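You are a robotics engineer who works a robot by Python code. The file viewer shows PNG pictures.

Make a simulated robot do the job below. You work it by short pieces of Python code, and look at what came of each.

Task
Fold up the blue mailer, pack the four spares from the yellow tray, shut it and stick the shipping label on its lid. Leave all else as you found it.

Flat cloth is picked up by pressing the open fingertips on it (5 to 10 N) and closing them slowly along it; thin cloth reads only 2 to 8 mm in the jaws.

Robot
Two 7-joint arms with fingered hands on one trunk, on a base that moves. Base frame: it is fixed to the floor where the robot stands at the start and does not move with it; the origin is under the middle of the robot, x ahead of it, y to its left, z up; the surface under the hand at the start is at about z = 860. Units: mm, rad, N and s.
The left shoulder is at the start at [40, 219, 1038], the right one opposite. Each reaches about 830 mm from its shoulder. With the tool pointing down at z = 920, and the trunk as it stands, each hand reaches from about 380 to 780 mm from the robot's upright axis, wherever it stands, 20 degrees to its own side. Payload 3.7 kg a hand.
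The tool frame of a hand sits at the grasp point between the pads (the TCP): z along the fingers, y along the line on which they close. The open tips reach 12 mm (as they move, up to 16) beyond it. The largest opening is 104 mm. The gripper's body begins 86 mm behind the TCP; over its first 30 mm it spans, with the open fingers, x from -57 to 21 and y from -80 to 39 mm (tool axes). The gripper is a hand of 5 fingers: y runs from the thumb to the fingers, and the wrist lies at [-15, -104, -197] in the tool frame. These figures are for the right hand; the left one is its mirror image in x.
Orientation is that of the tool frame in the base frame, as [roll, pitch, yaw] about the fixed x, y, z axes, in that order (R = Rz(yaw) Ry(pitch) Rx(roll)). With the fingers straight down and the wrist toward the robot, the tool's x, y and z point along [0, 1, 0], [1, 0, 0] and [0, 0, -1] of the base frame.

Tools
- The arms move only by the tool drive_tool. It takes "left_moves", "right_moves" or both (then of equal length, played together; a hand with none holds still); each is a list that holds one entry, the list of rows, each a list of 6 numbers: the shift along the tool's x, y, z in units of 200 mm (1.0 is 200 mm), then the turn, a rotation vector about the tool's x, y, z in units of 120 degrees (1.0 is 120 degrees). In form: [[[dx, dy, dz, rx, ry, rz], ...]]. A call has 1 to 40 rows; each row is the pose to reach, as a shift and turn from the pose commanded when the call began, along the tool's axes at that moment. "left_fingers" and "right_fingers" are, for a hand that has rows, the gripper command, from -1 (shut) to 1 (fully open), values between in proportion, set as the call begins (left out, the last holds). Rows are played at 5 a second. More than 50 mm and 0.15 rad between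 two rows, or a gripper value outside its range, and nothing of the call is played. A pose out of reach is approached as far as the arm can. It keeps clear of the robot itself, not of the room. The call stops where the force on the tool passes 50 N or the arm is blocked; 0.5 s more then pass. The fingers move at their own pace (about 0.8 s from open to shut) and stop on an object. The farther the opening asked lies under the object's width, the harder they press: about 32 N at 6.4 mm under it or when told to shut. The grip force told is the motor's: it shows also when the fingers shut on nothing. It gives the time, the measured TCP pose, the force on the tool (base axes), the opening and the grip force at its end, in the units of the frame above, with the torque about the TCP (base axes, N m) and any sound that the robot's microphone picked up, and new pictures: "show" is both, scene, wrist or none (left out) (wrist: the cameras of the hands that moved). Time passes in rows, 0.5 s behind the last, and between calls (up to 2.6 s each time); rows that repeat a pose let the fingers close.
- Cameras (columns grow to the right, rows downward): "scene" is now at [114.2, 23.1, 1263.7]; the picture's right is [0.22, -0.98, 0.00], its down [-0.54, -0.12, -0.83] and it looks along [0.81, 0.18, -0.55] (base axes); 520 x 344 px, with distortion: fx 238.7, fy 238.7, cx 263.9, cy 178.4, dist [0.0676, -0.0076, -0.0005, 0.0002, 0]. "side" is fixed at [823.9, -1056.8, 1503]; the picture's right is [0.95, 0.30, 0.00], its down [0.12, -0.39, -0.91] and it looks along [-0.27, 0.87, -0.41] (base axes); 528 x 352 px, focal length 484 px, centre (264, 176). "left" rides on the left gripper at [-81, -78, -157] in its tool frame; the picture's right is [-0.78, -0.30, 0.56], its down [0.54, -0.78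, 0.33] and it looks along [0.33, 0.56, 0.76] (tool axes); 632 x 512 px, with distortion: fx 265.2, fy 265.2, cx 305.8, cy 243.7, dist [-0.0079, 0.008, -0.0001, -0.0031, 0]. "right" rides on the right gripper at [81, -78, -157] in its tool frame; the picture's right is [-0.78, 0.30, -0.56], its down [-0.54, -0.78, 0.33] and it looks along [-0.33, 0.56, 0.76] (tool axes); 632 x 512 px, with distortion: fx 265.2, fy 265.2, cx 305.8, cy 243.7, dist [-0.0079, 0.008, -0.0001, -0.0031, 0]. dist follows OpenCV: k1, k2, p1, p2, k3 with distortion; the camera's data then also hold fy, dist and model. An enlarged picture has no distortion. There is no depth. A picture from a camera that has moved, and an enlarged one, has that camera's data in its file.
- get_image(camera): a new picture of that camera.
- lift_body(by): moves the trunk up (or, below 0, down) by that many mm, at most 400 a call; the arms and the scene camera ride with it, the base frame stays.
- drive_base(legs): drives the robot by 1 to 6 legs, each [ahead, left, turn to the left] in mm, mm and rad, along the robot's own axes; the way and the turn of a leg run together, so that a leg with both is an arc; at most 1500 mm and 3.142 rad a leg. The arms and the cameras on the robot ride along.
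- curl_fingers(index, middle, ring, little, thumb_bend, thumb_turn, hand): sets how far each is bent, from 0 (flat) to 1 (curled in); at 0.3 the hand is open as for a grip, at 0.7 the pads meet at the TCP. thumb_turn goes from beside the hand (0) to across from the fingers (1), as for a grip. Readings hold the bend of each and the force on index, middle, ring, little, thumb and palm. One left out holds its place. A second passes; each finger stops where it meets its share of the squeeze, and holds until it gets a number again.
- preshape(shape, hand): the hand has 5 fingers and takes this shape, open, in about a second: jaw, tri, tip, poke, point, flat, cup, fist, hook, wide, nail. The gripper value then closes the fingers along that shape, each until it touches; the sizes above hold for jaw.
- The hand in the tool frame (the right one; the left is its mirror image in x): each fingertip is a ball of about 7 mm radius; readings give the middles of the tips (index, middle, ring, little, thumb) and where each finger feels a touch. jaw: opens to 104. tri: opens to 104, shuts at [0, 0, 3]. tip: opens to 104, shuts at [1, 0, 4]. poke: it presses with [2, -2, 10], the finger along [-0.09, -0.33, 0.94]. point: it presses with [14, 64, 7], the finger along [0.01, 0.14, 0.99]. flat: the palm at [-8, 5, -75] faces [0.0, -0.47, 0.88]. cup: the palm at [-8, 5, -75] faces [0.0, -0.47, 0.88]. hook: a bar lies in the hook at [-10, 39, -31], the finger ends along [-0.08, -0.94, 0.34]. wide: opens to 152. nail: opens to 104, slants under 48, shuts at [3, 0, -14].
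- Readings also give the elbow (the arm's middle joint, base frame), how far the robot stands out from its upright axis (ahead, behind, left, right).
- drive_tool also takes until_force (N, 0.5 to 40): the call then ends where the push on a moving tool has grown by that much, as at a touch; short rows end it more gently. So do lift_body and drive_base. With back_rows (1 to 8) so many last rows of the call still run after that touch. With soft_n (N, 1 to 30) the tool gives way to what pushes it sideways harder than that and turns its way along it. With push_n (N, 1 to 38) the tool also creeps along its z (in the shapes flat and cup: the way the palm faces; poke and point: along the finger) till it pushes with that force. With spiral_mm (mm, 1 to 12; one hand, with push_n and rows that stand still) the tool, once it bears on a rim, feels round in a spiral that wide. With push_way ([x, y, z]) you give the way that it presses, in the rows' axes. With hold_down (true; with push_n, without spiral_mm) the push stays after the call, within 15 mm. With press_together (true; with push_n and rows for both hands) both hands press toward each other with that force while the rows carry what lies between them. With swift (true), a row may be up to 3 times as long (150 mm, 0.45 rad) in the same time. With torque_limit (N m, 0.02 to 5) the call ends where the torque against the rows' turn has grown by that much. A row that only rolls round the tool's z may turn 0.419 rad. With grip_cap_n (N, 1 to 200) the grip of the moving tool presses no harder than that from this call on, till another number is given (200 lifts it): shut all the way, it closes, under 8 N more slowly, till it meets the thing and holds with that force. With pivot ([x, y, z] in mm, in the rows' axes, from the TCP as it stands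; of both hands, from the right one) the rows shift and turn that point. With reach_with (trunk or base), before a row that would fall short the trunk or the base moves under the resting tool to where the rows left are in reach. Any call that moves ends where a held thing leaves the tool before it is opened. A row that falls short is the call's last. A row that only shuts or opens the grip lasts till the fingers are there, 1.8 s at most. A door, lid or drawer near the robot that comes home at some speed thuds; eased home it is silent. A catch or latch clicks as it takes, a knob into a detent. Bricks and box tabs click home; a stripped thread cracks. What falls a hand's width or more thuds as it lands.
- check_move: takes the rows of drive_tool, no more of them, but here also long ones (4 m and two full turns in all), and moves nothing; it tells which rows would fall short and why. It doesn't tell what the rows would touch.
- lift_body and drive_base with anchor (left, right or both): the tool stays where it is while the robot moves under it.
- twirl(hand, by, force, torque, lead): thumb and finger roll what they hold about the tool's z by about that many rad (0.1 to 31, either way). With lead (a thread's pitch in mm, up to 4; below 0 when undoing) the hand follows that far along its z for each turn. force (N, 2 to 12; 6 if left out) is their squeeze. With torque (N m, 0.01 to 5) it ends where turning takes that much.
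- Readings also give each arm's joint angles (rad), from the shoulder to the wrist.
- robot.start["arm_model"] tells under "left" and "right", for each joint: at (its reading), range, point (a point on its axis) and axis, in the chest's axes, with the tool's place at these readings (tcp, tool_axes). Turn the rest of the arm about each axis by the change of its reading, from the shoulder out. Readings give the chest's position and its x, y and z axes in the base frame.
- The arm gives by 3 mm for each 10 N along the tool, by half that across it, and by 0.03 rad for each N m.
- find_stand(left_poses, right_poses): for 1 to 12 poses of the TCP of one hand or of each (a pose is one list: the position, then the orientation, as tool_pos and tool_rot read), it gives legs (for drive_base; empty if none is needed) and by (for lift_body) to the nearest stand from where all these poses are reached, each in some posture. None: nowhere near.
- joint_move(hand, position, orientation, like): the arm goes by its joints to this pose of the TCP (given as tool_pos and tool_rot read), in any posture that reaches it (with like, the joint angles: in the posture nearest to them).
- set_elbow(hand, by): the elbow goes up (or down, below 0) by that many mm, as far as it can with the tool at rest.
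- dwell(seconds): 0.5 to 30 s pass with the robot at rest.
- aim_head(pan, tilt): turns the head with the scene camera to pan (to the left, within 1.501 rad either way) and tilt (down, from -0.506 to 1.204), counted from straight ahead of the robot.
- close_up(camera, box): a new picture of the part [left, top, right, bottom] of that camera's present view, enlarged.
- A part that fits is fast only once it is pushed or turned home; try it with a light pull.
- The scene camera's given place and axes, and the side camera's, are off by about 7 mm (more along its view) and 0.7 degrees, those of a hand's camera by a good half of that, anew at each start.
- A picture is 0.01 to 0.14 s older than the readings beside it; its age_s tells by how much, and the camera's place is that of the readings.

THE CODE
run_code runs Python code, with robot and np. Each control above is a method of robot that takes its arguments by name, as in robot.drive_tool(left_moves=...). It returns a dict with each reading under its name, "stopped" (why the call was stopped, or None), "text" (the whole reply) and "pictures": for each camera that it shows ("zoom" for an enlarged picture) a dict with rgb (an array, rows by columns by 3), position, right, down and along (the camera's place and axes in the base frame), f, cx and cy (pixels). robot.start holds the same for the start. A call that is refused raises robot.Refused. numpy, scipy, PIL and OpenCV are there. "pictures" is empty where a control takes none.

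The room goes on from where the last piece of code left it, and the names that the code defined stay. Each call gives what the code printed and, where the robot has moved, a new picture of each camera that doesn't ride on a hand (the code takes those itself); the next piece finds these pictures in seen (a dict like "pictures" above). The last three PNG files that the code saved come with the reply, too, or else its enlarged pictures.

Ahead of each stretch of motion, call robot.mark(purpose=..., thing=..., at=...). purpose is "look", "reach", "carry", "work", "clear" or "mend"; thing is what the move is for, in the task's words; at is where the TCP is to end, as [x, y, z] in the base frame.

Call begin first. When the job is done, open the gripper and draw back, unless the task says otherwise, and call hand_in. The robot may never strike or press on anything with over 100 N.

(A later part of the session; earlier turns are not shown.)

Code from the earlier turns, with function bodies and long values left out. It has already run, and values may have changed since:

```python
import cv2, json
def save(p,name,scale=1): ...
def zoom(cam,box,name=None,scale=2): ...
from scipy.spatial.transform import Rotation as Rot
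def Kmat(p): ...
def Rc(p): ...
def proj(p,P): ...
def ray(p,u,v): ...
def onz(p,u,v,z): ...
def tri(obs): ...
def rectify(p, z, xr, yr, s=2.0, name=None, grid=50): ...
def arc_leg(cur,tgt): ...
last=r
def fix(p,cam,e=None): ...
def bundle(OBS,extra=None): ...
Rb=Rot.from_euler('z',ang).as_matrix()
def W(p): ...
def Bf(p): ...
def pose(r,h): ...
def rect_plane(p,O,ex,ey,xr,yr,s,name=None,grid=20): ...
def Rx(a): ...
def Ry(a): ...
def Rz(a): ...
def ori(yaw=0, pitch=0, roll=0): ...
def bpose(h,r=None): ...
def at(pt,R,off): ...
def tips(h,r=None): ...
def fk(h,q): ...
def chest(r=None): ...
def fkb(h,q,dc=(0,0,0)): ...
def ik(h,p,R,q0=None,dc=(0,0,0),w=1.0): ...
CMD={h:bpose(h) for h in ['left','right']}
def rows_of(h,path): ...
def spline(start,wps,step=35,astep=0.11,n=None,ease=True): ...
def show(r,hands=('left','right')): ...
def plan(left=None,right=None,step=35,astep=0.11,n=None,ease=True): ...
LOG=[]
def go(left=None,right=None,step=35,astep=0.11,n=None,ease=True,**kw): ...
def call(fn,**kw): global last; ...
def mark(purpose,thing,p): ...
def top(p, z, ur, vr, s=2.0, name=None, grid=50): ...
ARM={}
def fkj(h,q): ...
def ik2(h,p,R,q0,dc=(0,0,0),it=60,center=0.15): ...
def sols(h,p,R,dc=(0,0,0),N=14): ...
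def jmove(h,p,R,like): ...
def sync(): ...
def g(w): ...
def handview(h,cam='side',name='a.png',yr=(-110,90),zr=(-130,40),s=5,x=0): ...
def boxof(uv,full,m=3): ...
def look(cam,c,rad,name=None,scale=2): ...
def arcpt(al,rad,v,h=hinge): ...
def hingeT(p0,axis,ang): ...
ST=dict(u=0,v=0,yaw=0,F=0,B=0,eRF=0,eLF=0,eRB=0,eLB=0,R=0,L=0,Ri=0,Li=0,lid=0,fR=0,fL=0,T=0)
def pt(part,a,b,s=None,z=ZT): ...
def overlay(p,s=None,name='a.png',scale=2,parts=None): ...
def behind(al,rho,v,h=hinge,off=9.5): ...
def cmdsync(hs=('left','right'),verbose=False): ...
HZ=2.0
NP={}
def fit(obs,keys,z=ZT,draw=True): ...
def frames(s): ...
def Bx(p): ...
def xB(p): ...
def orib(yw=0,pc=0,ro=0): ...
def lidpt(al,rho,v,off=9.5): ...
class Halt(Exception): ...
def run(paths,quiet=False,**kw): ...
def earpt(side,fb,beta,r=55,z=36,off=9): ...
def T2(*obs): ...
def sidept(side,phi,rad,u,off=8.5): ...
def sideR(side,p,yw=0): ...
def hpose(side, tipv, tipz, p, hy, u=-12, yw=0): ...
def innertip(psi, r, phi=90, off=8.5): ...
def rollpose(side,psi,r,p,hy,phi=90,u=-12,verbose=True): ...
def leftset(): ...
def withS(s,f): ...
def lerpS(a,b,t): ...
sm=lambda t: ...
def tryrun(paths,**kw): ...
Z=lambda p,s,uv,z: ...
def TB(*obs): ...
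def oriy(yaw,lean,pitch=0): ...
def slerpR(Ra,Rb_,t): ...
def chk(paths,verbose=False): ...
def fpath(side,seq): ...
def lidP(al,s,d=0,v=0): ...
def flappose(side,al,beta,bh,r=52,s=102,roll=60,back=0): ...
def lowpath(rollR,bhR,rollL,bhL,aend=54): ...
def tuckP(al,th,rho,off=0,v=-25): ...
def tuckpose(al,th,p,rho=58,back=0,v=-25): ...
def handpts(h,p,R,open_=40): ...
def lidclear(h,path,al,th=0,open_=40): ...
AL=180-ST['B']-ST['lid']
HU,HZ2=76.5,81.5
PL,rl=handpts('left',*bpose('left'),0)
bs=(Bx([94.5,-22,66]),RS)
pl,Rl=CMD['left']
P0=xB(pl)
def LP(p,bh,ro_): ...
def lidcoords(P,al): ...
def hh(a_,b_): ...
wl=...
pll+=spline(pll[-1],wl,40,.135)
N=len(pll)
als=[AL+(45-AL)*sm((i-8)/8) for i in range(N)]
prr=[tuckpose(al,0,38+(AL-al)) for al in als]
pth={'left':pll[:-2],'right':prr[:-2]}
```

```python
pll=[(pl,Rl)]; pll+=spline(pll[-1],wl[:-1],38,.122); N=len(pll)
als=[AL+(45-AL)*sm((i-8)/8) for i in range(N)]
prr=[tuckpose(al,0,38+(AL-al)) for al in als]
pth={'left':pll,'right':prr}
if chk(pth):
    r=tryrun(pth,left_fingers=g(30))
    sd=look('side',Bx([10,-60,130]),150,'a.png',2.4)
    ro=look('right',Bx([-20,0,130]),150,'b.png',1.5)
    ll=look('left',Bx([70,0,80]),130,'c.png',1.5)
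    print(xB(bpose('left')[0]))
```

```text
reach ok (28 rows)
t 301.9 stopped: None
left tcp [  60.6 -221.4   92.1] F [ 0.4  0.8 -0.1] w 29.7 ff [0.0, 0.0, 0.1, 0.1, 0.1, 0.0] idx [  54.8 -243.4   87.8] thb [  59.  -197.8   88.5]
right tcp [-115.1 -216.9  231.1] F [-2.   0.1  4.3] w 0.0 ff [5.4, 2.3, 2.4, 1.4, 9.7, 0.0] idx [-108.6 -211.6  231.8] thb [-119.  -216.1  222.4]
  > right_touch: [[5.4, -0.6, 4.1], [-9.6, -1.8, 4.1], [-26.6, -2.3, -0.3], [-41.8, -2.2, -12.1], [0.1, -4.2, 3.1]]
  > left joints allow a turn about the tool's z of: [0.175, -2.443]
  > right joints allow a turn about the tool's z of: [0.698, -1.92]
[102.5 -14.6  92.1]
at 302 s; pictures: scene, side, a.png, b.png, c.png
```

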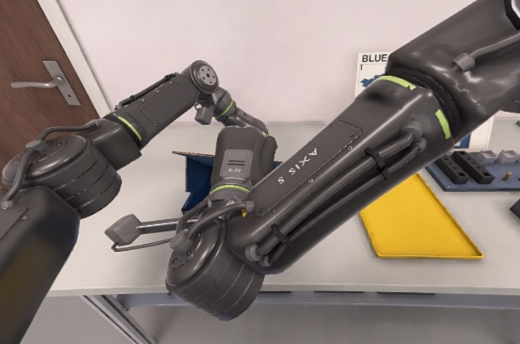

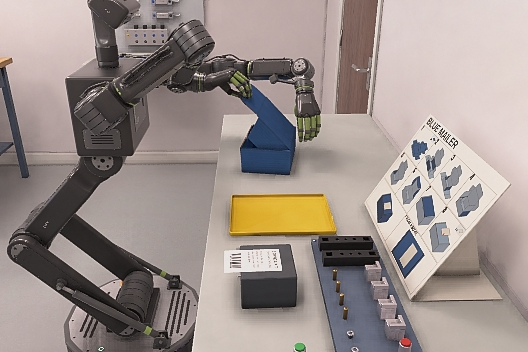

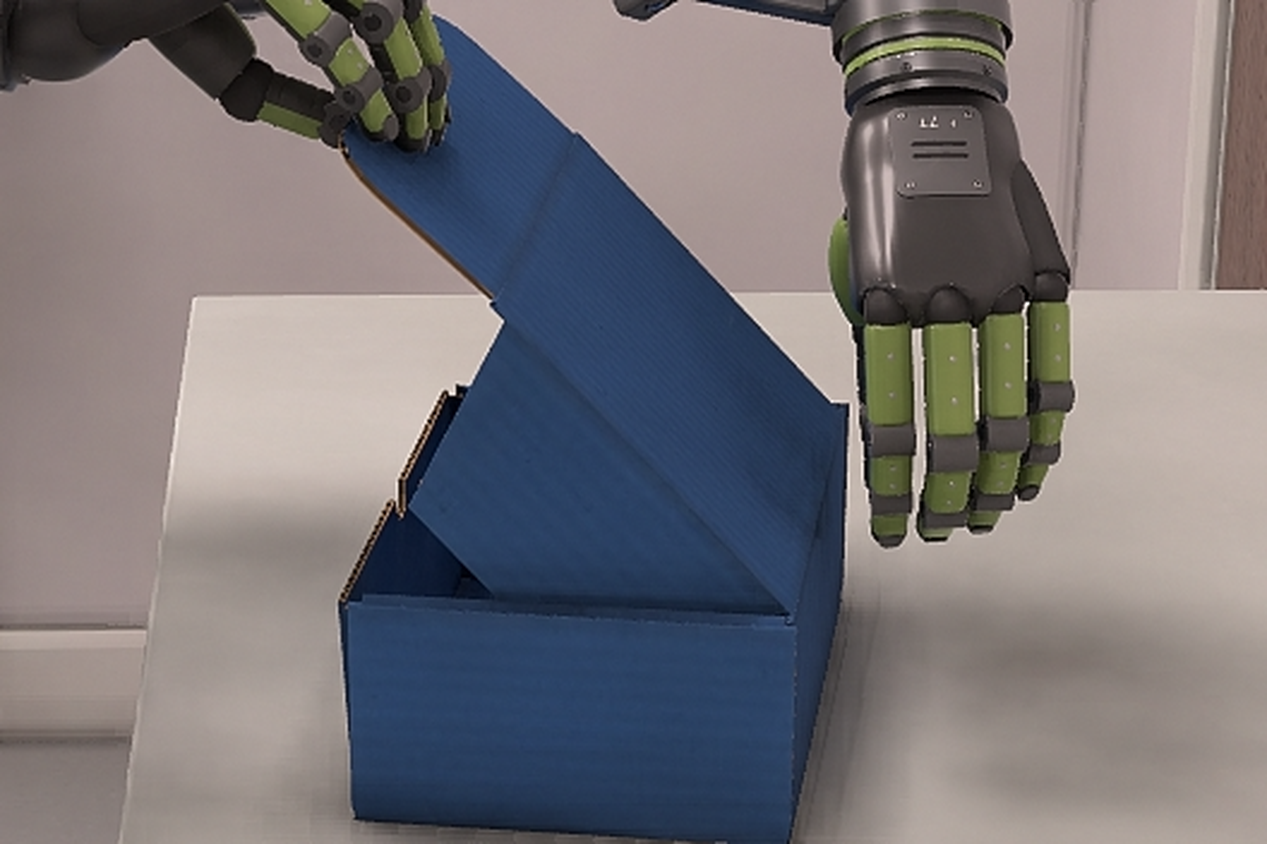

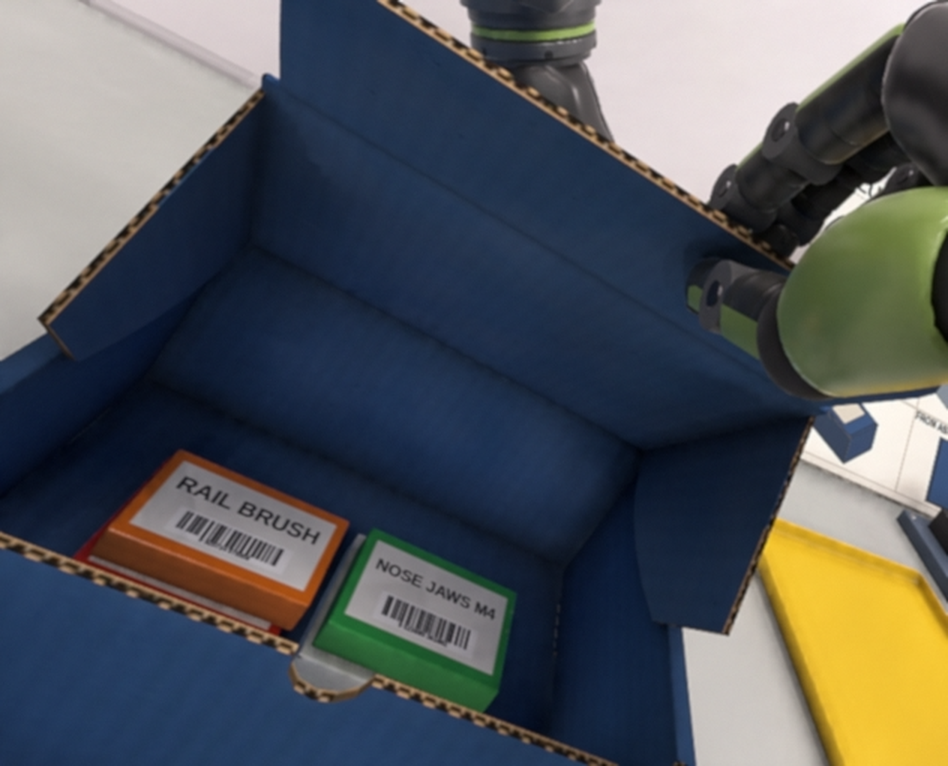

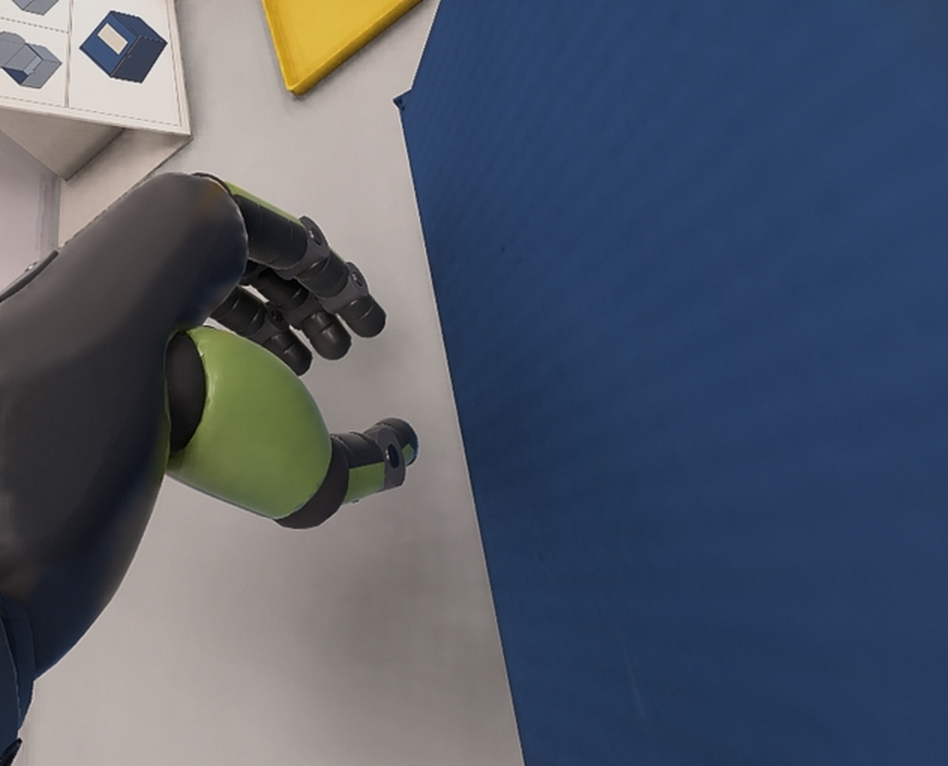

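```python
ST.update(lid=44,yaw=-10)
fit([(sd,2.4,dict(bRF=(356,819),bRB=(789,843),lidR=(495,302),lidL=(577,133),fR2=(411,508),bwR=(789,620),bwL=(847,405),fwR=(343,603),fwL=(445,392))),(ro,1.5,dict(lidL=(267,78),fL2=(42,321),fR2=(727,633),nL=(296,651),nR=(375,680))),(ll,1.5,dict(bwR=(398,101)))],['u','v','yaw','lid','F','B','fR','fL'],z=HZ)
AL=180-ST['B']-ST['lid']; h=xB(pt('lid',158,0,z=HZ)); print(AL,h,'front top',xB(pt('F',-157.5,0,z=HZ)))
p,R=bpose('right'); P=xB(p+R@[0,-2.5,3]); c=xB(pt('lid',308,0,z=HZ)); print('pinch',P,'crease',c,'rho',np.hypot(*(P-c)[[0,2]]),'dir',np.degrees(np.arctan2(P[2]-c[2],c[0]-P[0])))
print('heading rel',np.degrees(np.arctan2(-R[0,0],R[1,0]))-ST['yaw'], xB(CMD['right'][0]),xB(p), last['right_joint angles'])
overlay(sd,name='a.png',scale=2.4,parts=['base','F','lid','fR','T','B'])
```

```text
{'u': -41.6, 'v': -204.5, 'yaw': -9.7, 'lid': 41.7, 'F': 88.7, 'B': 91.7, 'fR': 87.6, 'fL': 87.2} rms mm 1.27 max 3.7
46.599999999999994 [76.1  0.  81.5] front top [-80.3   0.   81. ]
pinch [-69.7 -24.6 227.3] crease [-26.9   0.  190.5] rho 56.425188723454546 dir 40.71783798386666
heading rel 4.346135899638865 [-70.4 -23.8 230.5] [-70.4 -24.6 231.1] [2.201, -0.021, -1.899, 2.187, 0.733, -1.943, 2.238]
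at 302 s; pictures: a.png
```

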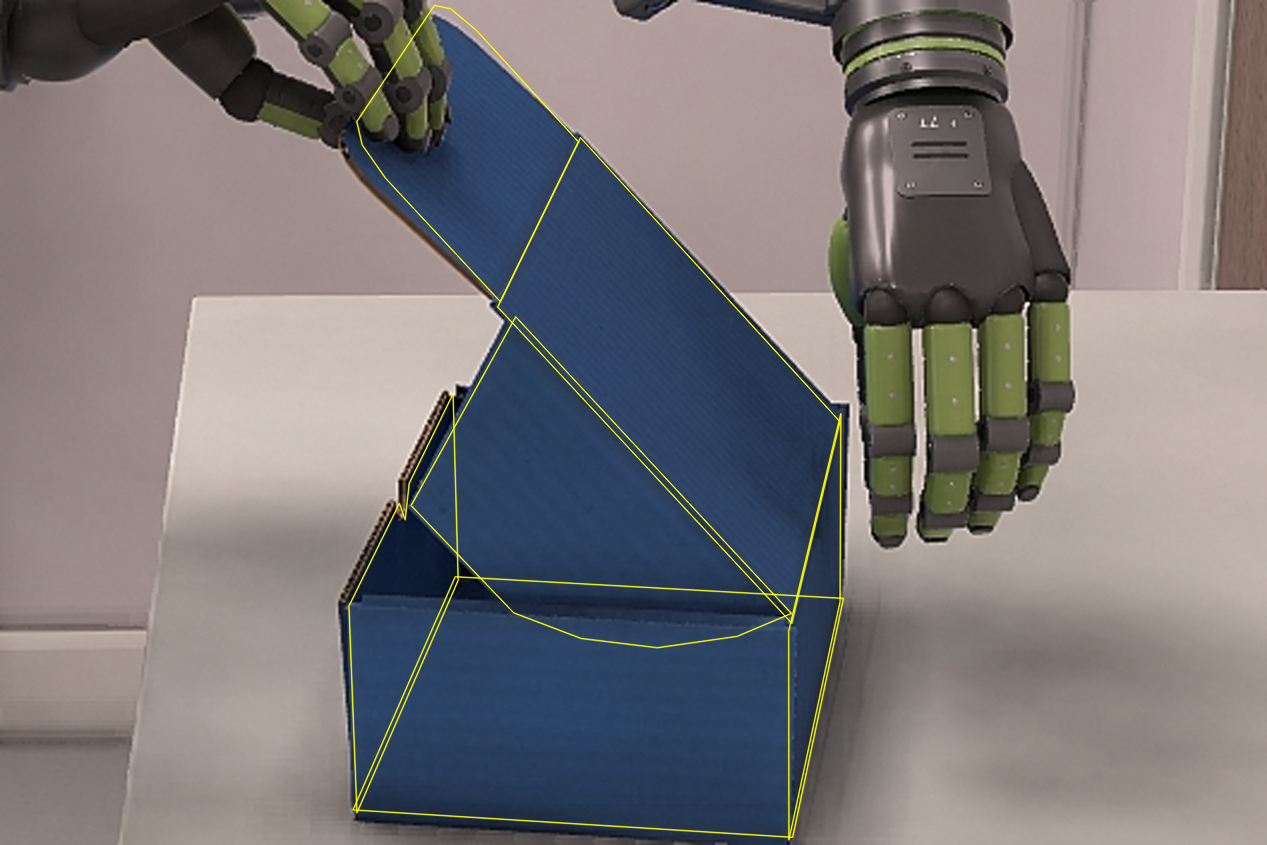

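```python
HU=76.3
HD=4.0
def tuckpose(al,th,p,rho=56.5,back=0,v=-24.5,hd=None):
    R=orib(HD if hd is None else hd,p); return (Bx(tuckP(al,th,rho,0,v))-R@np.array([0,-2.5,3+back]),R)
def pushpose(al,th,p,rho=54,hy=24,v=-24.5,hd=None):
    R=orib(HD if hd is None else hd,p); return (Bx(tuckP(al,th,rho,8.3,v))-R@np.array([0,hy,3.5]),R)
wb=[tuckpose(46.5,22,60),tuckpose(46.5,42,70),tuckpose(46.5,62,79)]
wp_=[pushpose(45,80,74),pushpose(42,98,66),pushpose(36,107,60),pushpose(27,107,55)]
pth=plan(right=wb+wp_,step=14,astep=.08); chk(pth)
q=np.array(last['right_joint angles'])
for ps in wb+wp_:
    q,e,el,mg=ik2('right',ps[0],ps[1],q,center=.1); print(q.round(2).tolist(),round(e,1),el.round(0),round(mg,2),(ps[0]+ps[1]@[-15,-104,-197]).round(0))
print(sols('right',*wb[-1])); print(Bf(np.array(last['right_elbow'])),chest()[0])
```

```text
right hand would fall short: row 4, 5, 6, 7, 8, 9, 10, 11, 12, 13, 14, 15 (row 4: the arm would meet the robot's body; short by 4.0 mm and 0.035 rad; another posture of the arm reaches the last pose; with reach_with the robot looks for a place from which the rows are in reach)
right fingertips at the last pose, as now bent (base frame): [[302.0, 375.0, 941.0], [305.0, 359.0, 940.0], [305.0, 341.0, 942.0], [299.0, 324.0, 948.0], [294.0, 368.0, 930.0]]
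[2.35, -0.26, -2.1, 2.2, 0.81, -1.97, 2.56] 0.0 [-292. -377.  459.] 0.04 [-347. -208.  226.]
[2.38, -0.36, -2.23, 2.21, 0.79, -1.97, 2.71] 23.0 [-305. -347.  457.] 0.04 [-351. -207.  168.]
[2.34, -0.36, -2.31, 2.21, 0.68, -1.97, 2.73] 54.2 [-296. -348.  447.] 0.04 [-342. -208.  114.]
[2.24, -0.36, -2.33, 2.2, 0.66, -1.97, 2.73] 54.2 [-276. -348.  423.] 0.04 [-352. -208.   96.]
[2.16, -0.36, -2.32, 2.17, 0.69, -1.97, 2.73] 36.4 [-264. -348.  405.] 0.04 [-352. -208.  106.]
[2.1, -0.36, -2.31, 2.15, 0.7, -1.97, 2.73] 24.9 [-255. -348.  388.] 0.04 [-353. -208.  111.]
[2.03, -0.36, -2.31, 2.13, 0.71, -1.97, 2.72] 18.8 [-247. -348.  371.] 0.04 [-358. -207.  108.]
[(array([ 0.3, -0. , -1.1,  2.1, -1.5, -1.2,  1. ]), array([-411.5, -445.5,  -45.2]), np.float64(0.37381016123093896)), (array([ 0.2, -0.1, -1. ,  2.1,  1.5,  1. , -2.1]), array([-450.9, -424.1,  -53.4]), np.float64(0.3040154089560876))]
[-259.6 -449.1  434.9] [-553.  -251.1  253.8]
at 302 s; pictures: scene, side
```

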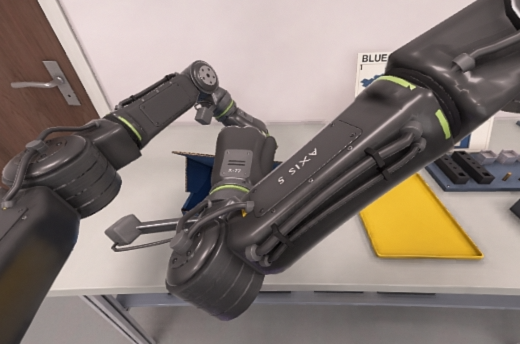

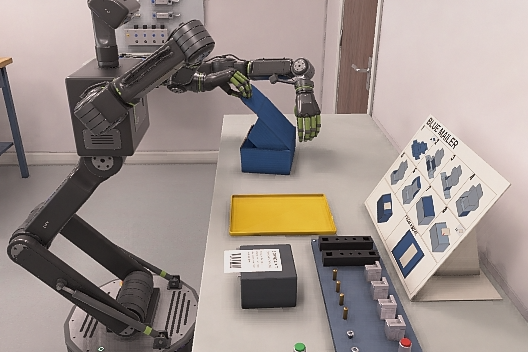

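```python
def swivel(h,p,R,q,sign,n=60,ds=0.06):
    cp,cR=chest(); rg=ARM[h]['rg']; out=[]; q=np.array(q,float); prev=None
    pc=cR.T@(p-cp); Rcc=cR.T@R
    for i in range(n):
        for k in range(6):
            a_,B,pts,J=fkj(h,q); e=np.r_[pc-a_,200*cv2.Rodrigues(Rcc@B.T)[0].ravel()]; q=q+np.linalg.pinv(J)@e
        nv=np.linalg.svd(J)[2][-1]
        if prev is None:
            if (cR@(fkj(h,q+.01*nv)[2][3]-pts[3]))[2]*sign<0: nv=-nv
        elif nv@prev<0: nv=-nv
        prev=nv; out.append((q.copy(),cp+cR@pts[3],np.minimum(q-rg[:,0],rg[:,1]-q).min())); q=q+ds*nv
    return out
p,R=CMD['right']
for q,el,mg in swivel('right',p,R,last['right_joint angles'],-1,90)[::5]: print(q.round(2).tolist(),el.round(0),round(mg,2))
print()
q0=sols('right',*wb[-1])[0][0]
for q,el,mg in swivel('right',*wb[-1],q0,1,70)[::5]: print(q.round(2).tolist(),el.round(0),round(mg,2))
```

```text
[2.2, -0.03, -1.9, 2.18, 0.73, -1.94, 2.24] [-255. -446.  434.] 0.07
[2.04, 0.02, -1.8, 2.18, 0.59, -2.05, 2.09] [-230. -460.  393.] -0.04
[1.89, 0.04, -1.7, 2.18, 0.44, -2.13, 1.93] [-213. -468.  351.] -0.12
[1.75, 0.06, -1.61, 2.18, 0.27, -2.18, 1.75] [-202. -472.  309.] -0.18
[1.61, 0.05, -1.51, 2.18, 0.1, -2.21, 1.57] [-198. -471.  267.] -0.2
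[1.47, 0.04, -1.42, 2.18, -0.07, -2.21, 1.39] [-199. -467.  226.] -0.21
[1.34, 0.01, -1.34, 2.18, -0.24, -2.19, 1.21] [-205. -459.  185.] -0.18
[1.2, -0.03, -1.25, 2.18, -0.41, -2.14, 1.03] [-218. -447.  145.] -0.13
[1.06, -0.08, -1.16, 2.18, -0.57, -2.06, 0.86] [-237. -430.  106.] -0.06
[0.91, -0.15, -1.08, 2.18, -0.71, -1.96, 0.71] [-264. -408.   70.] 0.05
[0.76, -0.24, -1.0, 2.18, -0.84, -1.83, 0.57] [-299. -382.   40.] 0.16
[0.6, -0.34, -0.94, 2.18, -0.95, -1.68, 0.44] [-340. -351.   18.] 0.06
[0.44, -0.46, -0.88, 2.18, -1.04, -1.51, 0.33] [-385. -319.    8.] -0.06
[0.27, -0.58, -0.85, 2.18, -1.11, -1.33, 0.23] [-432. -286.   10.] -0.18
[0.1, -0.7, -0.84, 2.18, -1.17, -1.15, 0.15] [-478. -256.   24.] -0.3
[-0.09, -0.82, -0.86, 2.18, -1.21, -0.97, 0.06] [-519. -229.   49.] -0.42
[-0.29, -0.93, -0.91, 2.18, -1.24, -0.8, -0.01] [-552. -208.   81.] -0.53
[-0.5, -1.01, -1.0, 2.18, -1.26, -0.65, -0.09] [-578. -194.  115.] -0.61

[0.31, -0.03, -1.14, 2.07, -1.53, -1.19, 1.03] [-411. -446.  -45.] 0.37
[0.47, 0.04, -1.26, 2.07, -1.44, -1.38, 1.05] [-366. -465.  -26.] 0.44
[0.64, 0.08, -1.38, 2.07, -1.35, -1.56, 1.08] [-323. -479.    1.] 0.44
[0.81, 0.1, -1.51, 2.07, -1.25, -1.74, 1.13] [-285. -485.   36.] 0.27
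[0.98, 0.1, -1.65, 2.07, -1.14, -1.9, 1.2] [-253. -485.   75.] 0.1
[1.14, 0.08, -1.77, 2.07, -1.02, -2.06, 1.29] [-228. -479.  117.] -0.05
[1.29, 0.04, -1.88, 2.07, -0.87, -2.19, 1.4] [-212. -467.  160.] -0.19
[1.42, -0.01, -1.98, 2.07, -0.7, -2.3, 1.54] [-203. -452.  200.] -0.3
[1.54, -0.07, -2.07, 2.07, -0.52, -2.38, 1.7] [-200. -434.  235.] -0.38
[1.64, -0.13, -2.14, 2.07, -0.32, -2.44, 1.87] [-203. -416.  266.] -0.43
[1.74, -0.19, -2.2, 2.07, -0.12, -2.46, 2.06] [-209. -398.  293.] -0.46
[1.83, -0.26, -2.25, 2.07, 0.08, -2.46, 2.24] [-218. -378.  318.] -0.46
[1.91, -0.33, -2.3, 2.07, 0.28, -2.44, 2.42] [-232. -358.  340.] -0.44
[2.0, -0.41, -2.34, 2.07, 0.48, -2.4, 2.6] [-249. -335.  361.] -0.39
at 302 s; pictures: none, as the robot has not moved
```

```python
def Ryt(g_): return Rot.from_euler('y',g_,degrees=True).as_matrix()
def tuckpose(al,th,p,gam,rho=56.5,v=-24.5,hd=0,oy=-2.5):
    R=orib(hd,p)@Ryt(gam); return (Bx(tuckP(al,th,rho,0,v))-R@np.array([0,oy,3]),R)
def pushpose(al,th,p,gam,rho=54,hy=24,v=-24.5,hd=0):
    R=orib(hd,p)@Ryt(gam); return (Bx(tuckP(al,th,rho,8.3,v))-R@np.array([0,hy,3.5]),R)
for gam in (30,40,50,60):
    wb=[tuckpose(46.5,6,50,gam,hd=2),tuckpose(46.5,24,62,gam),tuckpose(46.5,44,74,gam),tuckpose(46.5,64,86,gam)]
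    wp_=[pushpose(45,82,84,gam),pushpose(42,98,78,gam),pushpose(36,107,72,gam),pushpose(27,107,66,gam)]
    pth=plan(right=wb+wp_,step=18,astep=.11); r=robot.check_move(right_moves=[rows_of('right',pth['right'])]); print(gam,len(pth['right']),r['text'].split('\n')[0][:200])
    q=np.array(last['right_joint angles']); out=[]
    for ps in pth['right']:
        q,e,el,mg=ik2('right',ps[0],ps[1],q,center=.05,it=30); out.append((q.round(1).tolist(),round(e),el.round(0).tolist()))
    for o in out[6::5]: print('   ',o)
```

```text
30 17 every row is in reach
    ([1.0, 0.3, -1.3, 2.4, -0.6, -1.6, 1.4], 0, [-254.0, -553.0, 91.0])
    ([0.4, 0.4, -1.2, 2.1, -1.5, -0.9, 1.6], 0, [-396.0, -566.0, -25.0])
    ([0.2, 0.3, -1.0, 2.2, -1.3, -0.8, 1.5], 0, [-458.0, -543.0, -50.0])
40 19 every row is in reach
    ([1.1, 0.4, -1.2, 2.4, -0.2, -1.4, 1.6], 0, [-252.0, -593.0, 124.0])
    ([0.4, 0.4, -1.0, 2.2, -1.3, -0.7, 1.6], 0, [-395.0, -582.0, -19.0])
    ([0.2, 0.4, -1.0, 2.1, -1.4, -0.7, 1.7], 0, [-437.0, -579.0, -35.0])
50 20 every row is in reach
    ([1.1, 0.5, -1.2, 2.4, -0.2, -1.4, 1.6], 0, [-255.0, -597.0, 120.0])
    ([0.3, 0.4, -0.9, 2.3, -0.9, -0.5, 1.5], 0, [-404.0, -583.0, -22.0])
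    ([-0.1, 0.1, -0.5, 2.1, -0.8, 0.1, 1.1], 0, [-525.0, -487.0, -63.0])
60 22 every row is in reach
    ([1.1, 0.4, -1.2, 2.4, -0.2, -1.4, 1.6], 0, [-252.0, -594.0, 124.0])
    ([0.4, 0.4, -0.8, 2.3, -0.4, -0.5, 1.4], 0, [-377.0, -597.0, -4.0])
    ([0.1, 0.2, -0.5, 2.1, -0.6, 0.2, 1.0], 0, [-477.0, -530.0, -56.0])
    ([-0.0, 0.2, -0.6, 2.1, -0.3, 0.1, 0.9], 0, [-512.0, -537.0, -57.0])
at 302 s; pictures: scene, side
```

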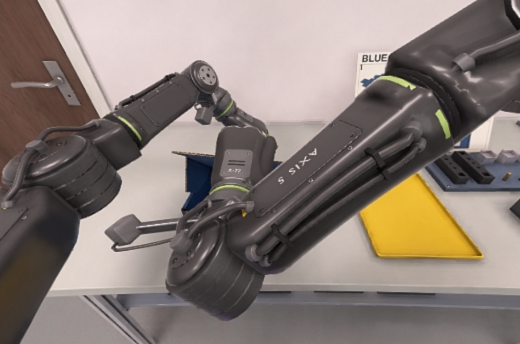

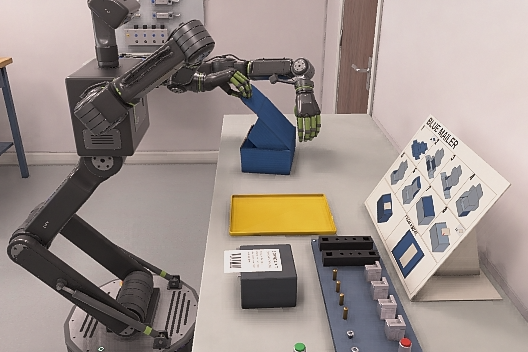

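```python
GAM=32
bs=(Bx([91.5,-18,66]),orib(-84,0))
wb=[tuckpose(46.5,10,52,22,hd=2),tuckpose(46.5,26,62,GAM)]
prr=spline(CMD['right'],wb,14,.10); N=len(prr)
pll=spline(CMD['left'],[(Bx([96,-17,76]),orib(-82,0)),bs],n=4); pll+=[pll[-1]]*(N-4)
pth={'left':pll,'right':prr}
print(lidclear('left',[bs],46.5,0,30))
if chk(pth):
    mark('work','front tuck flap of the lid',wb[-1][0])
    r=tryrun(pth)
    print(last['right_joint angles'],Bf(np.array(last['right_elbow'])))
    sd=look('side',Bx([10,-60,130]),150,'a.png',2.4)
    ro=look('right',Bx([-20,0,130]),150,'b.png',1.5)
```

```text
[(6, 8)]
reach ok (7 rows)
t 303.8 stopped: None
left tcp [  46.8 -239.2   65.9] F [ 0.9 -0.4 -0.7] w 29.7 ff [0.6, 0.1, 0.0, 0.0, 0.8, 0.0] idx [  38.5 -260.4   61.7] thb [  48.  -215.6   62.2]
right tcp [-128.  -219.   213.8] F [-2.7  0.4  4.2] w 0.0 ff [4.4, 1.9, 2.4, 3.6, 10.4, 0.1] idx [-124.4 -212.3  217.5] thb [-129.6 -217.2  204.6]
  > left_touch: [[-14.7, 30.6, -14.5], -, -, -, [-8.1, -33.5, -17.3]]
  > right_touch: [[6.0, 0.0, 4.4], [-10.0, -0.9, 2.7], [-27.7, -2.0, -0.6], [-42.6, -1.7, -11.4], [0.3, -4.1, 3.7]]
  > left joints allow a turn about the tool's z of: [0.175, -2.793]
  > right joints allow a turn about the tool's z of: [0.175, -4.887]
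[2.004, 0.162, -2.154, 2.419, -0.07, -1.936, 2.442] [-227.  -506.7  376.6]
at 304 s; pictures: scene, side, a.png, b.png
```

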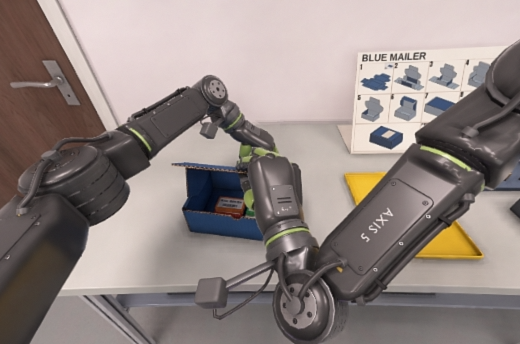

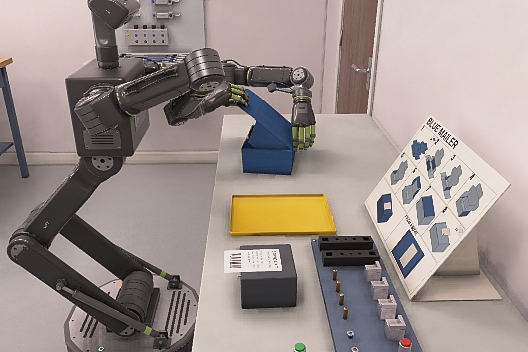

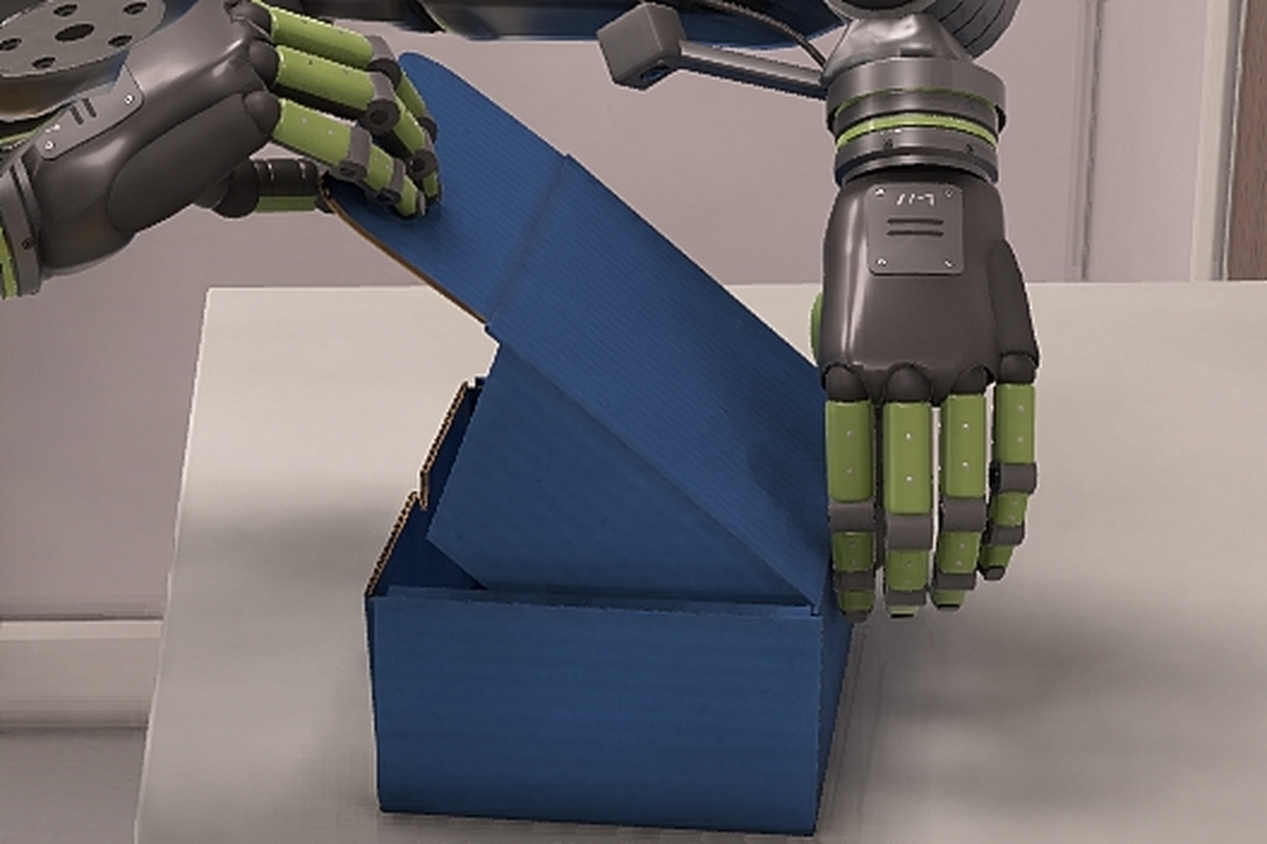

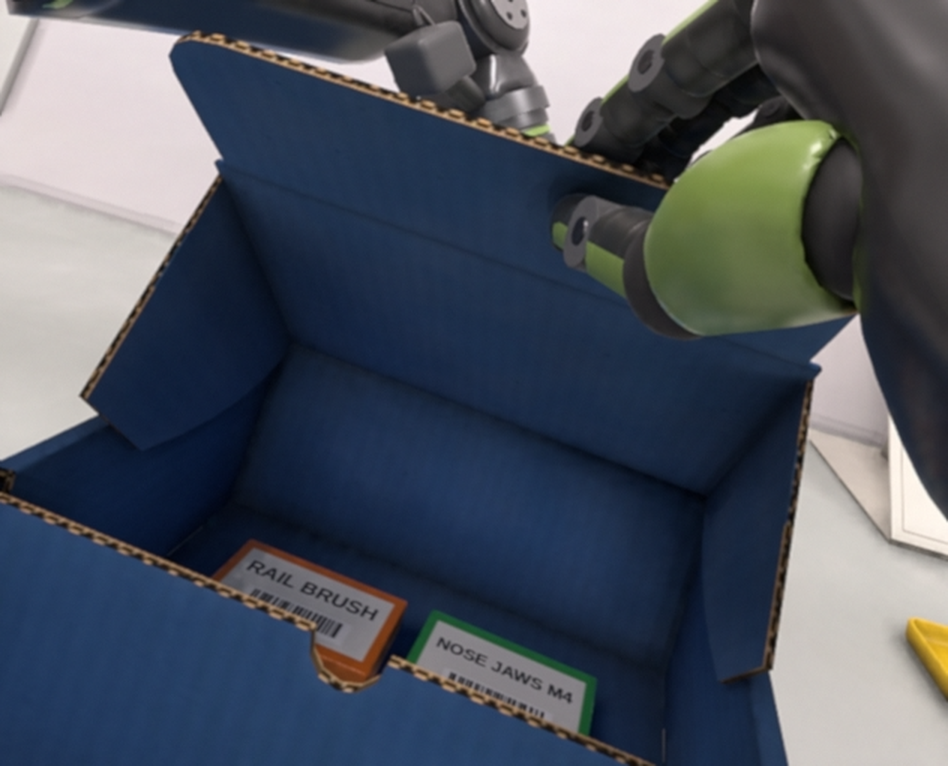

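```python
NP['TcL']=('T',378.5,95.5)
ST.update(lid=48,T=10)
fit([(sd,2.4,dict(bRF=(381,810),bRB=(813,834),lidR=(486,329),lidL=(569,155),fR2=(427,538),bwR=(815,610),fwR=(369,596),fwL=(468,383),TcR=(325,190))),(ro,1.5,dict(lidL=(217,162),lidR=(820,369),fL2=(85,397),fL1=(141,449),fR2=(770,667),nL=(314,627),nR=(392,659),TcL=(178,42)))],['u','v','yaw','lid','F','B','fR','fL','T'],z=HZ)
AL=180-ST['B']-ST['lid']; h=xB(pt('lid',158,0,z=HZ)); print(AL,h,'front top',xB(pt('F',-157.5,0,z=HZ)))
p,R=bpose('right'); P=xB(p+R@[0,-2.5,3]); c=xB(pt('lid',308,0,z=HZ)); print('pinch',P,'crease',c,'rho',np.hypot(*(P-c)[[0,2]]),'dir',np.degrees(np.arctan2(P[2]-c[2],c[0]-P[0])))
print(xB(CMD['right'][0]),xB(p),xB(bpose('left')[0]))
overlay(sd,name='a.png',scale=2.4,parts=['base','F','lid','fR','T','B'])
```

```text
{'u': -37.4, 'v': -205.0, 'yaw': -9.9, 'lid': 47.8, 'F': 88.9, 'B': 91.9, 'fR': 87.4, 'fL': 87.4, 'T': 6.6} rms mm 1.5 max 4.1
40.3 [75.9  0.  81.5] front top [-80.   0.  81.]
pinch [-85.8 -27.8 210.4] crease [-38.5   0.  178.5] rho 56.999623505139496 dir 34.05547583941531
[-85.1 -26.6 213.5] [-86.8 -29.4 213.8] [ 88.8 -19.2  65.9]
at 304 s; pictures: a.png
```

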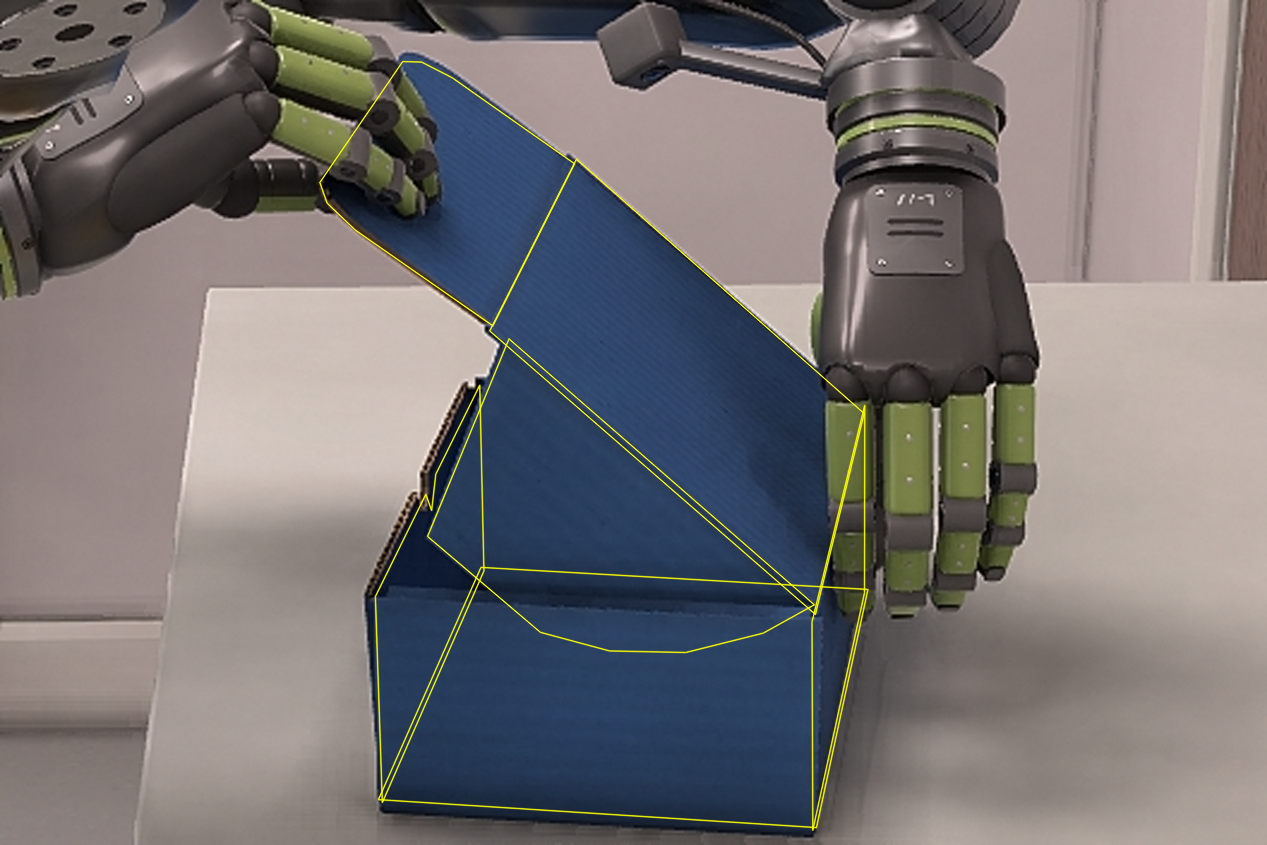

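```python
HU=76.0
def shift(ps,du): return (ps[0]+Bx([du,0,0])-Bx([0,0,0]),ps[1])
wb=[shift(tuckpose(41,25,70,GAM+2,rho=57,v=-27),2),shift(tuckpose(42,45,79,GAM+4,rho=57,v=-27),4),shift(tuckpose(43,65,87,GAM+5,rho=57,v=-27),4)]
wp_=[shift(pushpose(42,82,84,GAM+5,v=-27),3),shift(pushpose(40,98,78,GAM+5,v=-27),3),shift(pushpose(35,107,72,GAM+5,v=-27),3),shift(pushpose(27,107,66,GAM+5,v=-27),3)]
chk(plan(right=wb+wp_,step=14,astep=.08))
pth=plan(right=wb,step=9,astep=.06)
if chk(pth):
    mark('work','front tuck flap of the lid',wb[-1][0])
    r=tryrun(pth); show(last,['left'])
    print(last['right_joint angles'],Bf(np.array(last['right_elbow'])))
    sd=look('side',Bx([10,-60,130]),150,'a.png',2.4)
    ro=look('right',Bx([-20,0,130]),150,'b.png',1.5)
```

```text
reach ok (14 rows)
reach ok (9 rows)
t 306.1 stopped: None
right tcp [-132.8 -218.3  169.2] F [-13.    1.7   7.1] w 0.0 ff [8.7, 3.1, 0.4, 2.2, 12.9, 0.0] idx [-131.7 -209.8  177.2] thb [-135.6 -212.8  165.6]
  > left_touch: [[-13.1, 30.9, -13.6], -, -, -, [-5.9, -32.0, -16.8]]
  > right_touch: [[7.5, 4.0, 3.9], [-9.9, 0.1, 3.2], -, [-41.7, -2.6, -12.7], [4.9, 0.3, 2.7]]
  > right joints allow a turn about the tool's z of: [2.269, -2.967]
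t 306.1 stopped: None
left tcp [  48.3 -238.7   66.9] F [10.6 -1.8 -0.8] w 29.6 ff [6.4, 0.1, 0.0, 0.1, 5.8, 0.0] idx [  40.2 -260.    62.6] thb [  51.  -215.6   62.7]
  > left_touch: [[-13.1, 30.9, -13.6], -, -, -, [-5.9, -32.0, -16.8]]
  > right_touch: [[7.5, 4.0, 3.9], [-9.9, 0.1, 3.2], -, [-41.7, -2.6, -12.7], [4.9, 0.3, 2.7]]
  > right joints allow a turn about the tool's z of: [2.269, -2.967]
[1.674, 0.202, -2.382, 2.213, -0.915, -1.995, 2.157] [-203.  -524.9  260.8]
at 306 s; pictures: scene, side, a.png, b.png
```

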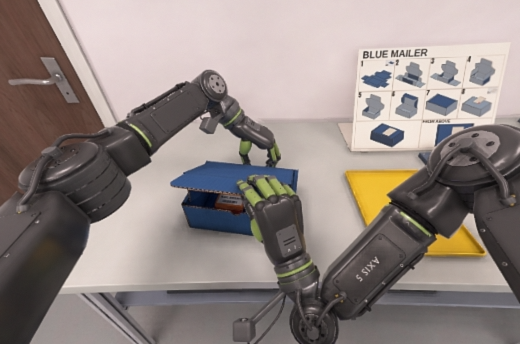

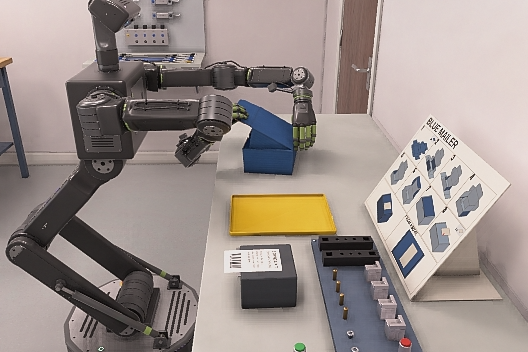

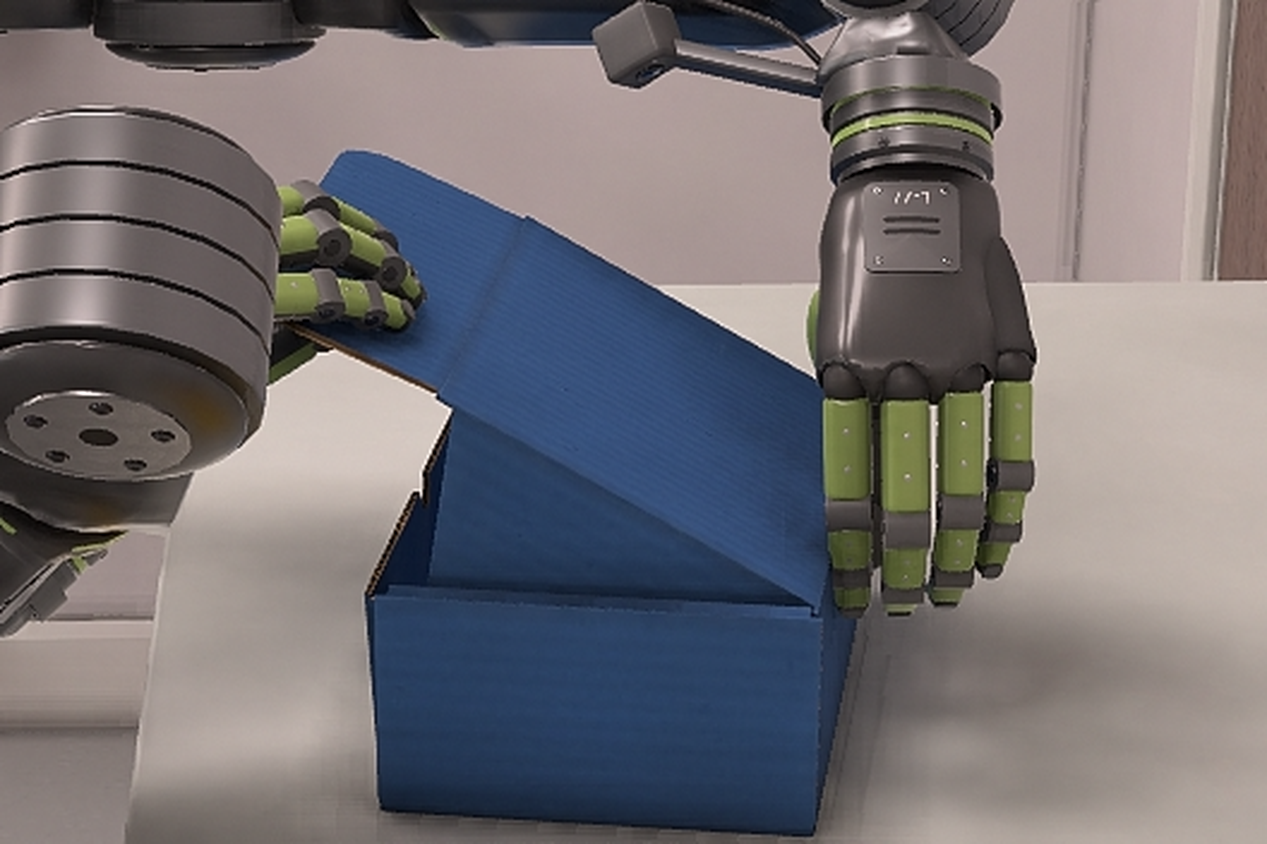

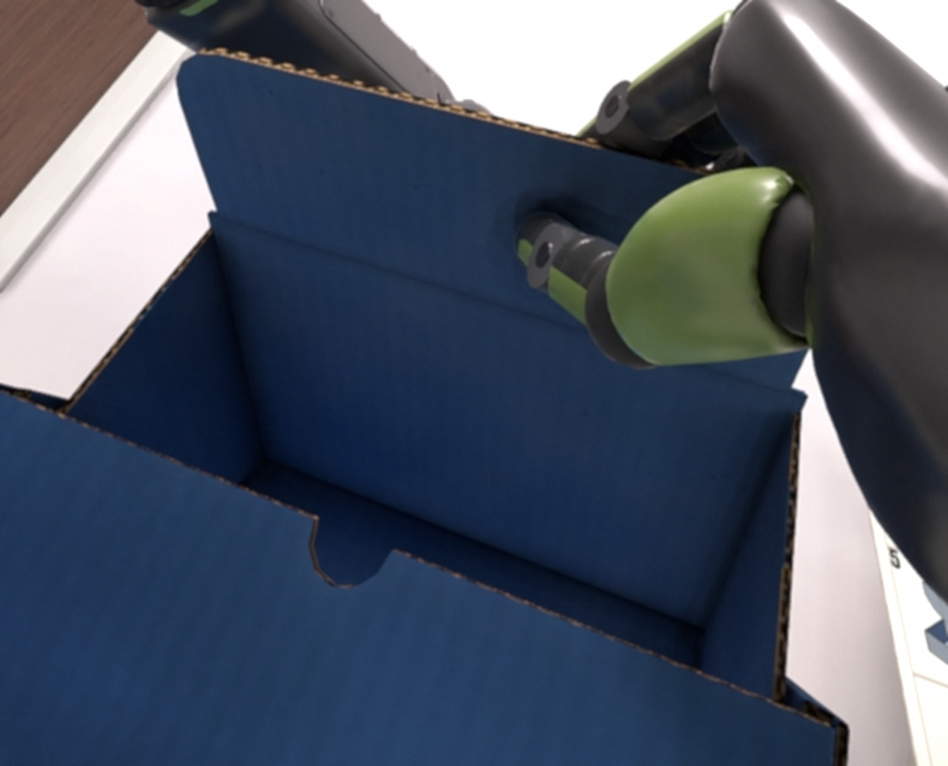

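```python
ST.update(lid=61,T=7)
fit([(sd,2.4,dict(bRF=(381,810),bRB=(813,834),lidR=(437,397),lidL=(528,216),bwR=(815,610),fwR=(369,596),fwL=(468,383)) if False else dict(bRF=(381,810),bRB=(813,834),lidR=(437,397),lidL=(528,216),bwR=(815,610),fwR=(369,596),TcL=(343,152))),(ro,1.5,dict(lidL=(210,214),lidR=(806,394),nL=(317,517),nR=(393,549),TcL=(186,58)))],['u','v','yaw','lid','F','B','T'],z=HZ)
def state():
    global AL
    AL=180-ST['B']-ST['lid']; h=xB(pt('lid',158,0,z=HZ)); p,R=bpose('right'); T_=tips('right'); P=xB((T_[0]+T_[4])/2); c=xB(pt('lid',308,0,z=HZ))
    Rbx=Rz(-ST['yaw'])@Rb.T; F=Rbx@np.array(last['right_contact_force']); M=Rbx@np.array(last['right_ft_torque'])
    Mc=M+np.cross((xB(p)-c)/1000,F); Mh=M+np.cross((xB(p)-h)/1000,F)
    print('al',round(AL,1),'th',ST['T'],'hinge',h,'pinch',P,'crease',c,'rho',np.hypot(*(P-c)[[0,2]]).round(1),'F',F,'M tcp',M.round(2).tolist(),'M crease',round(Mc[1],3),'M hinge',round(Mh[1],3),'cmd',xB(CMD['right'][0]),'meas',xB(p))
state()
print([ (i,LOG[i]['right_ft_torque']) for i in range(-6,0)])
```

```text
{'u': -34.6, 'v': -205.5, 'yaw': -9.7, 'lid': 59.1, 'F': 88.6, 'B': 92.3, 'T': 6.3} rms mm 1.72 max 5.4
al 28.6 th 6.3 hinge [75.3 -0.  81.4] pinch [-96.7 -22.4 171.4] crease [-56.4  -0.  153.2] rho 44.2 F [-13.1  -0.6   7.1] M tcp [-0.14, -0.05, 0.05] M crease 0.016 M hinge 0.011 cmd [-94.7 -29.2 169.2] meas [-94.7 -29.2 169.2]
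[(-6, [0.02, 0.02, 0.0]), (-5, [-0.01, -0.02, 0.02]), (-4, [-0.15, -0.02, 0.07]), (-3, [-0.14, -0.04, -0.01]), (-2, [-0.21, -0.08, 0.01]), (-1, [-0.13, -0.07, 0.05])]
at 306 s; pictures: none, as the robot has not moved
```

```python
mark('mend','front tuck flap of the lid',bpose('right')[0])
r=call('curl_fingers',middle=0.32,ring=0.32,little=0.32,hand='right'); show(r); print(r['right_bend'],r['right_fingertips'])
sd=look('side',Bx([10,-60,130]),150,'a.png',2.4)
ro=look('right',Bx([-20,0,130]),150,'b.png',1.5)
```

```text
t 307.3 stopped: None
left tcp [  48.5 -238.8   66.8] F [12.1 -2.6 -1.5] w 30.9 ff [5.2, 0.0, 0.0, 0.0, 6.9, 0.0] idx [  40.4 -260.    62.5] thb [  49.6 -215.9   63.5]
right tcp [-130.7 -219.   168.5] F [-9.8  1.9  5.5] w 0.0 ff [10.2, 0.0, 0.1, 0.0, 8.7, 0.1] idx [-128.9 -210.7  179. ] thb [-133.2 -212.8  164.9]
  > left_mean force: [11.76, 2.12, -1.09]
  > left_touch: [[-13.9, 31.2, -14.2], -, -, -, [-6.2, -32.5, -17.0]]
  > right_mean force: [-11.16, -1.61, 5.84]
  > right_touch: [[7.1, 4.6, 4.2], -, -, -, [5.3, 2.8, 1.6]]
[0.65, 0.58, 0.58, 0.58, 0.75, 1.0] [[6.8, 10.5, 5.1], [-10.9, 19.0, 7.4], [-25.8, 19.2, 4.4], [-47.8, 19.0, -7.2], [6.5, -3.8, 0.9]]
at 307 s; pictures: scene, side, a.png, b.png
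```

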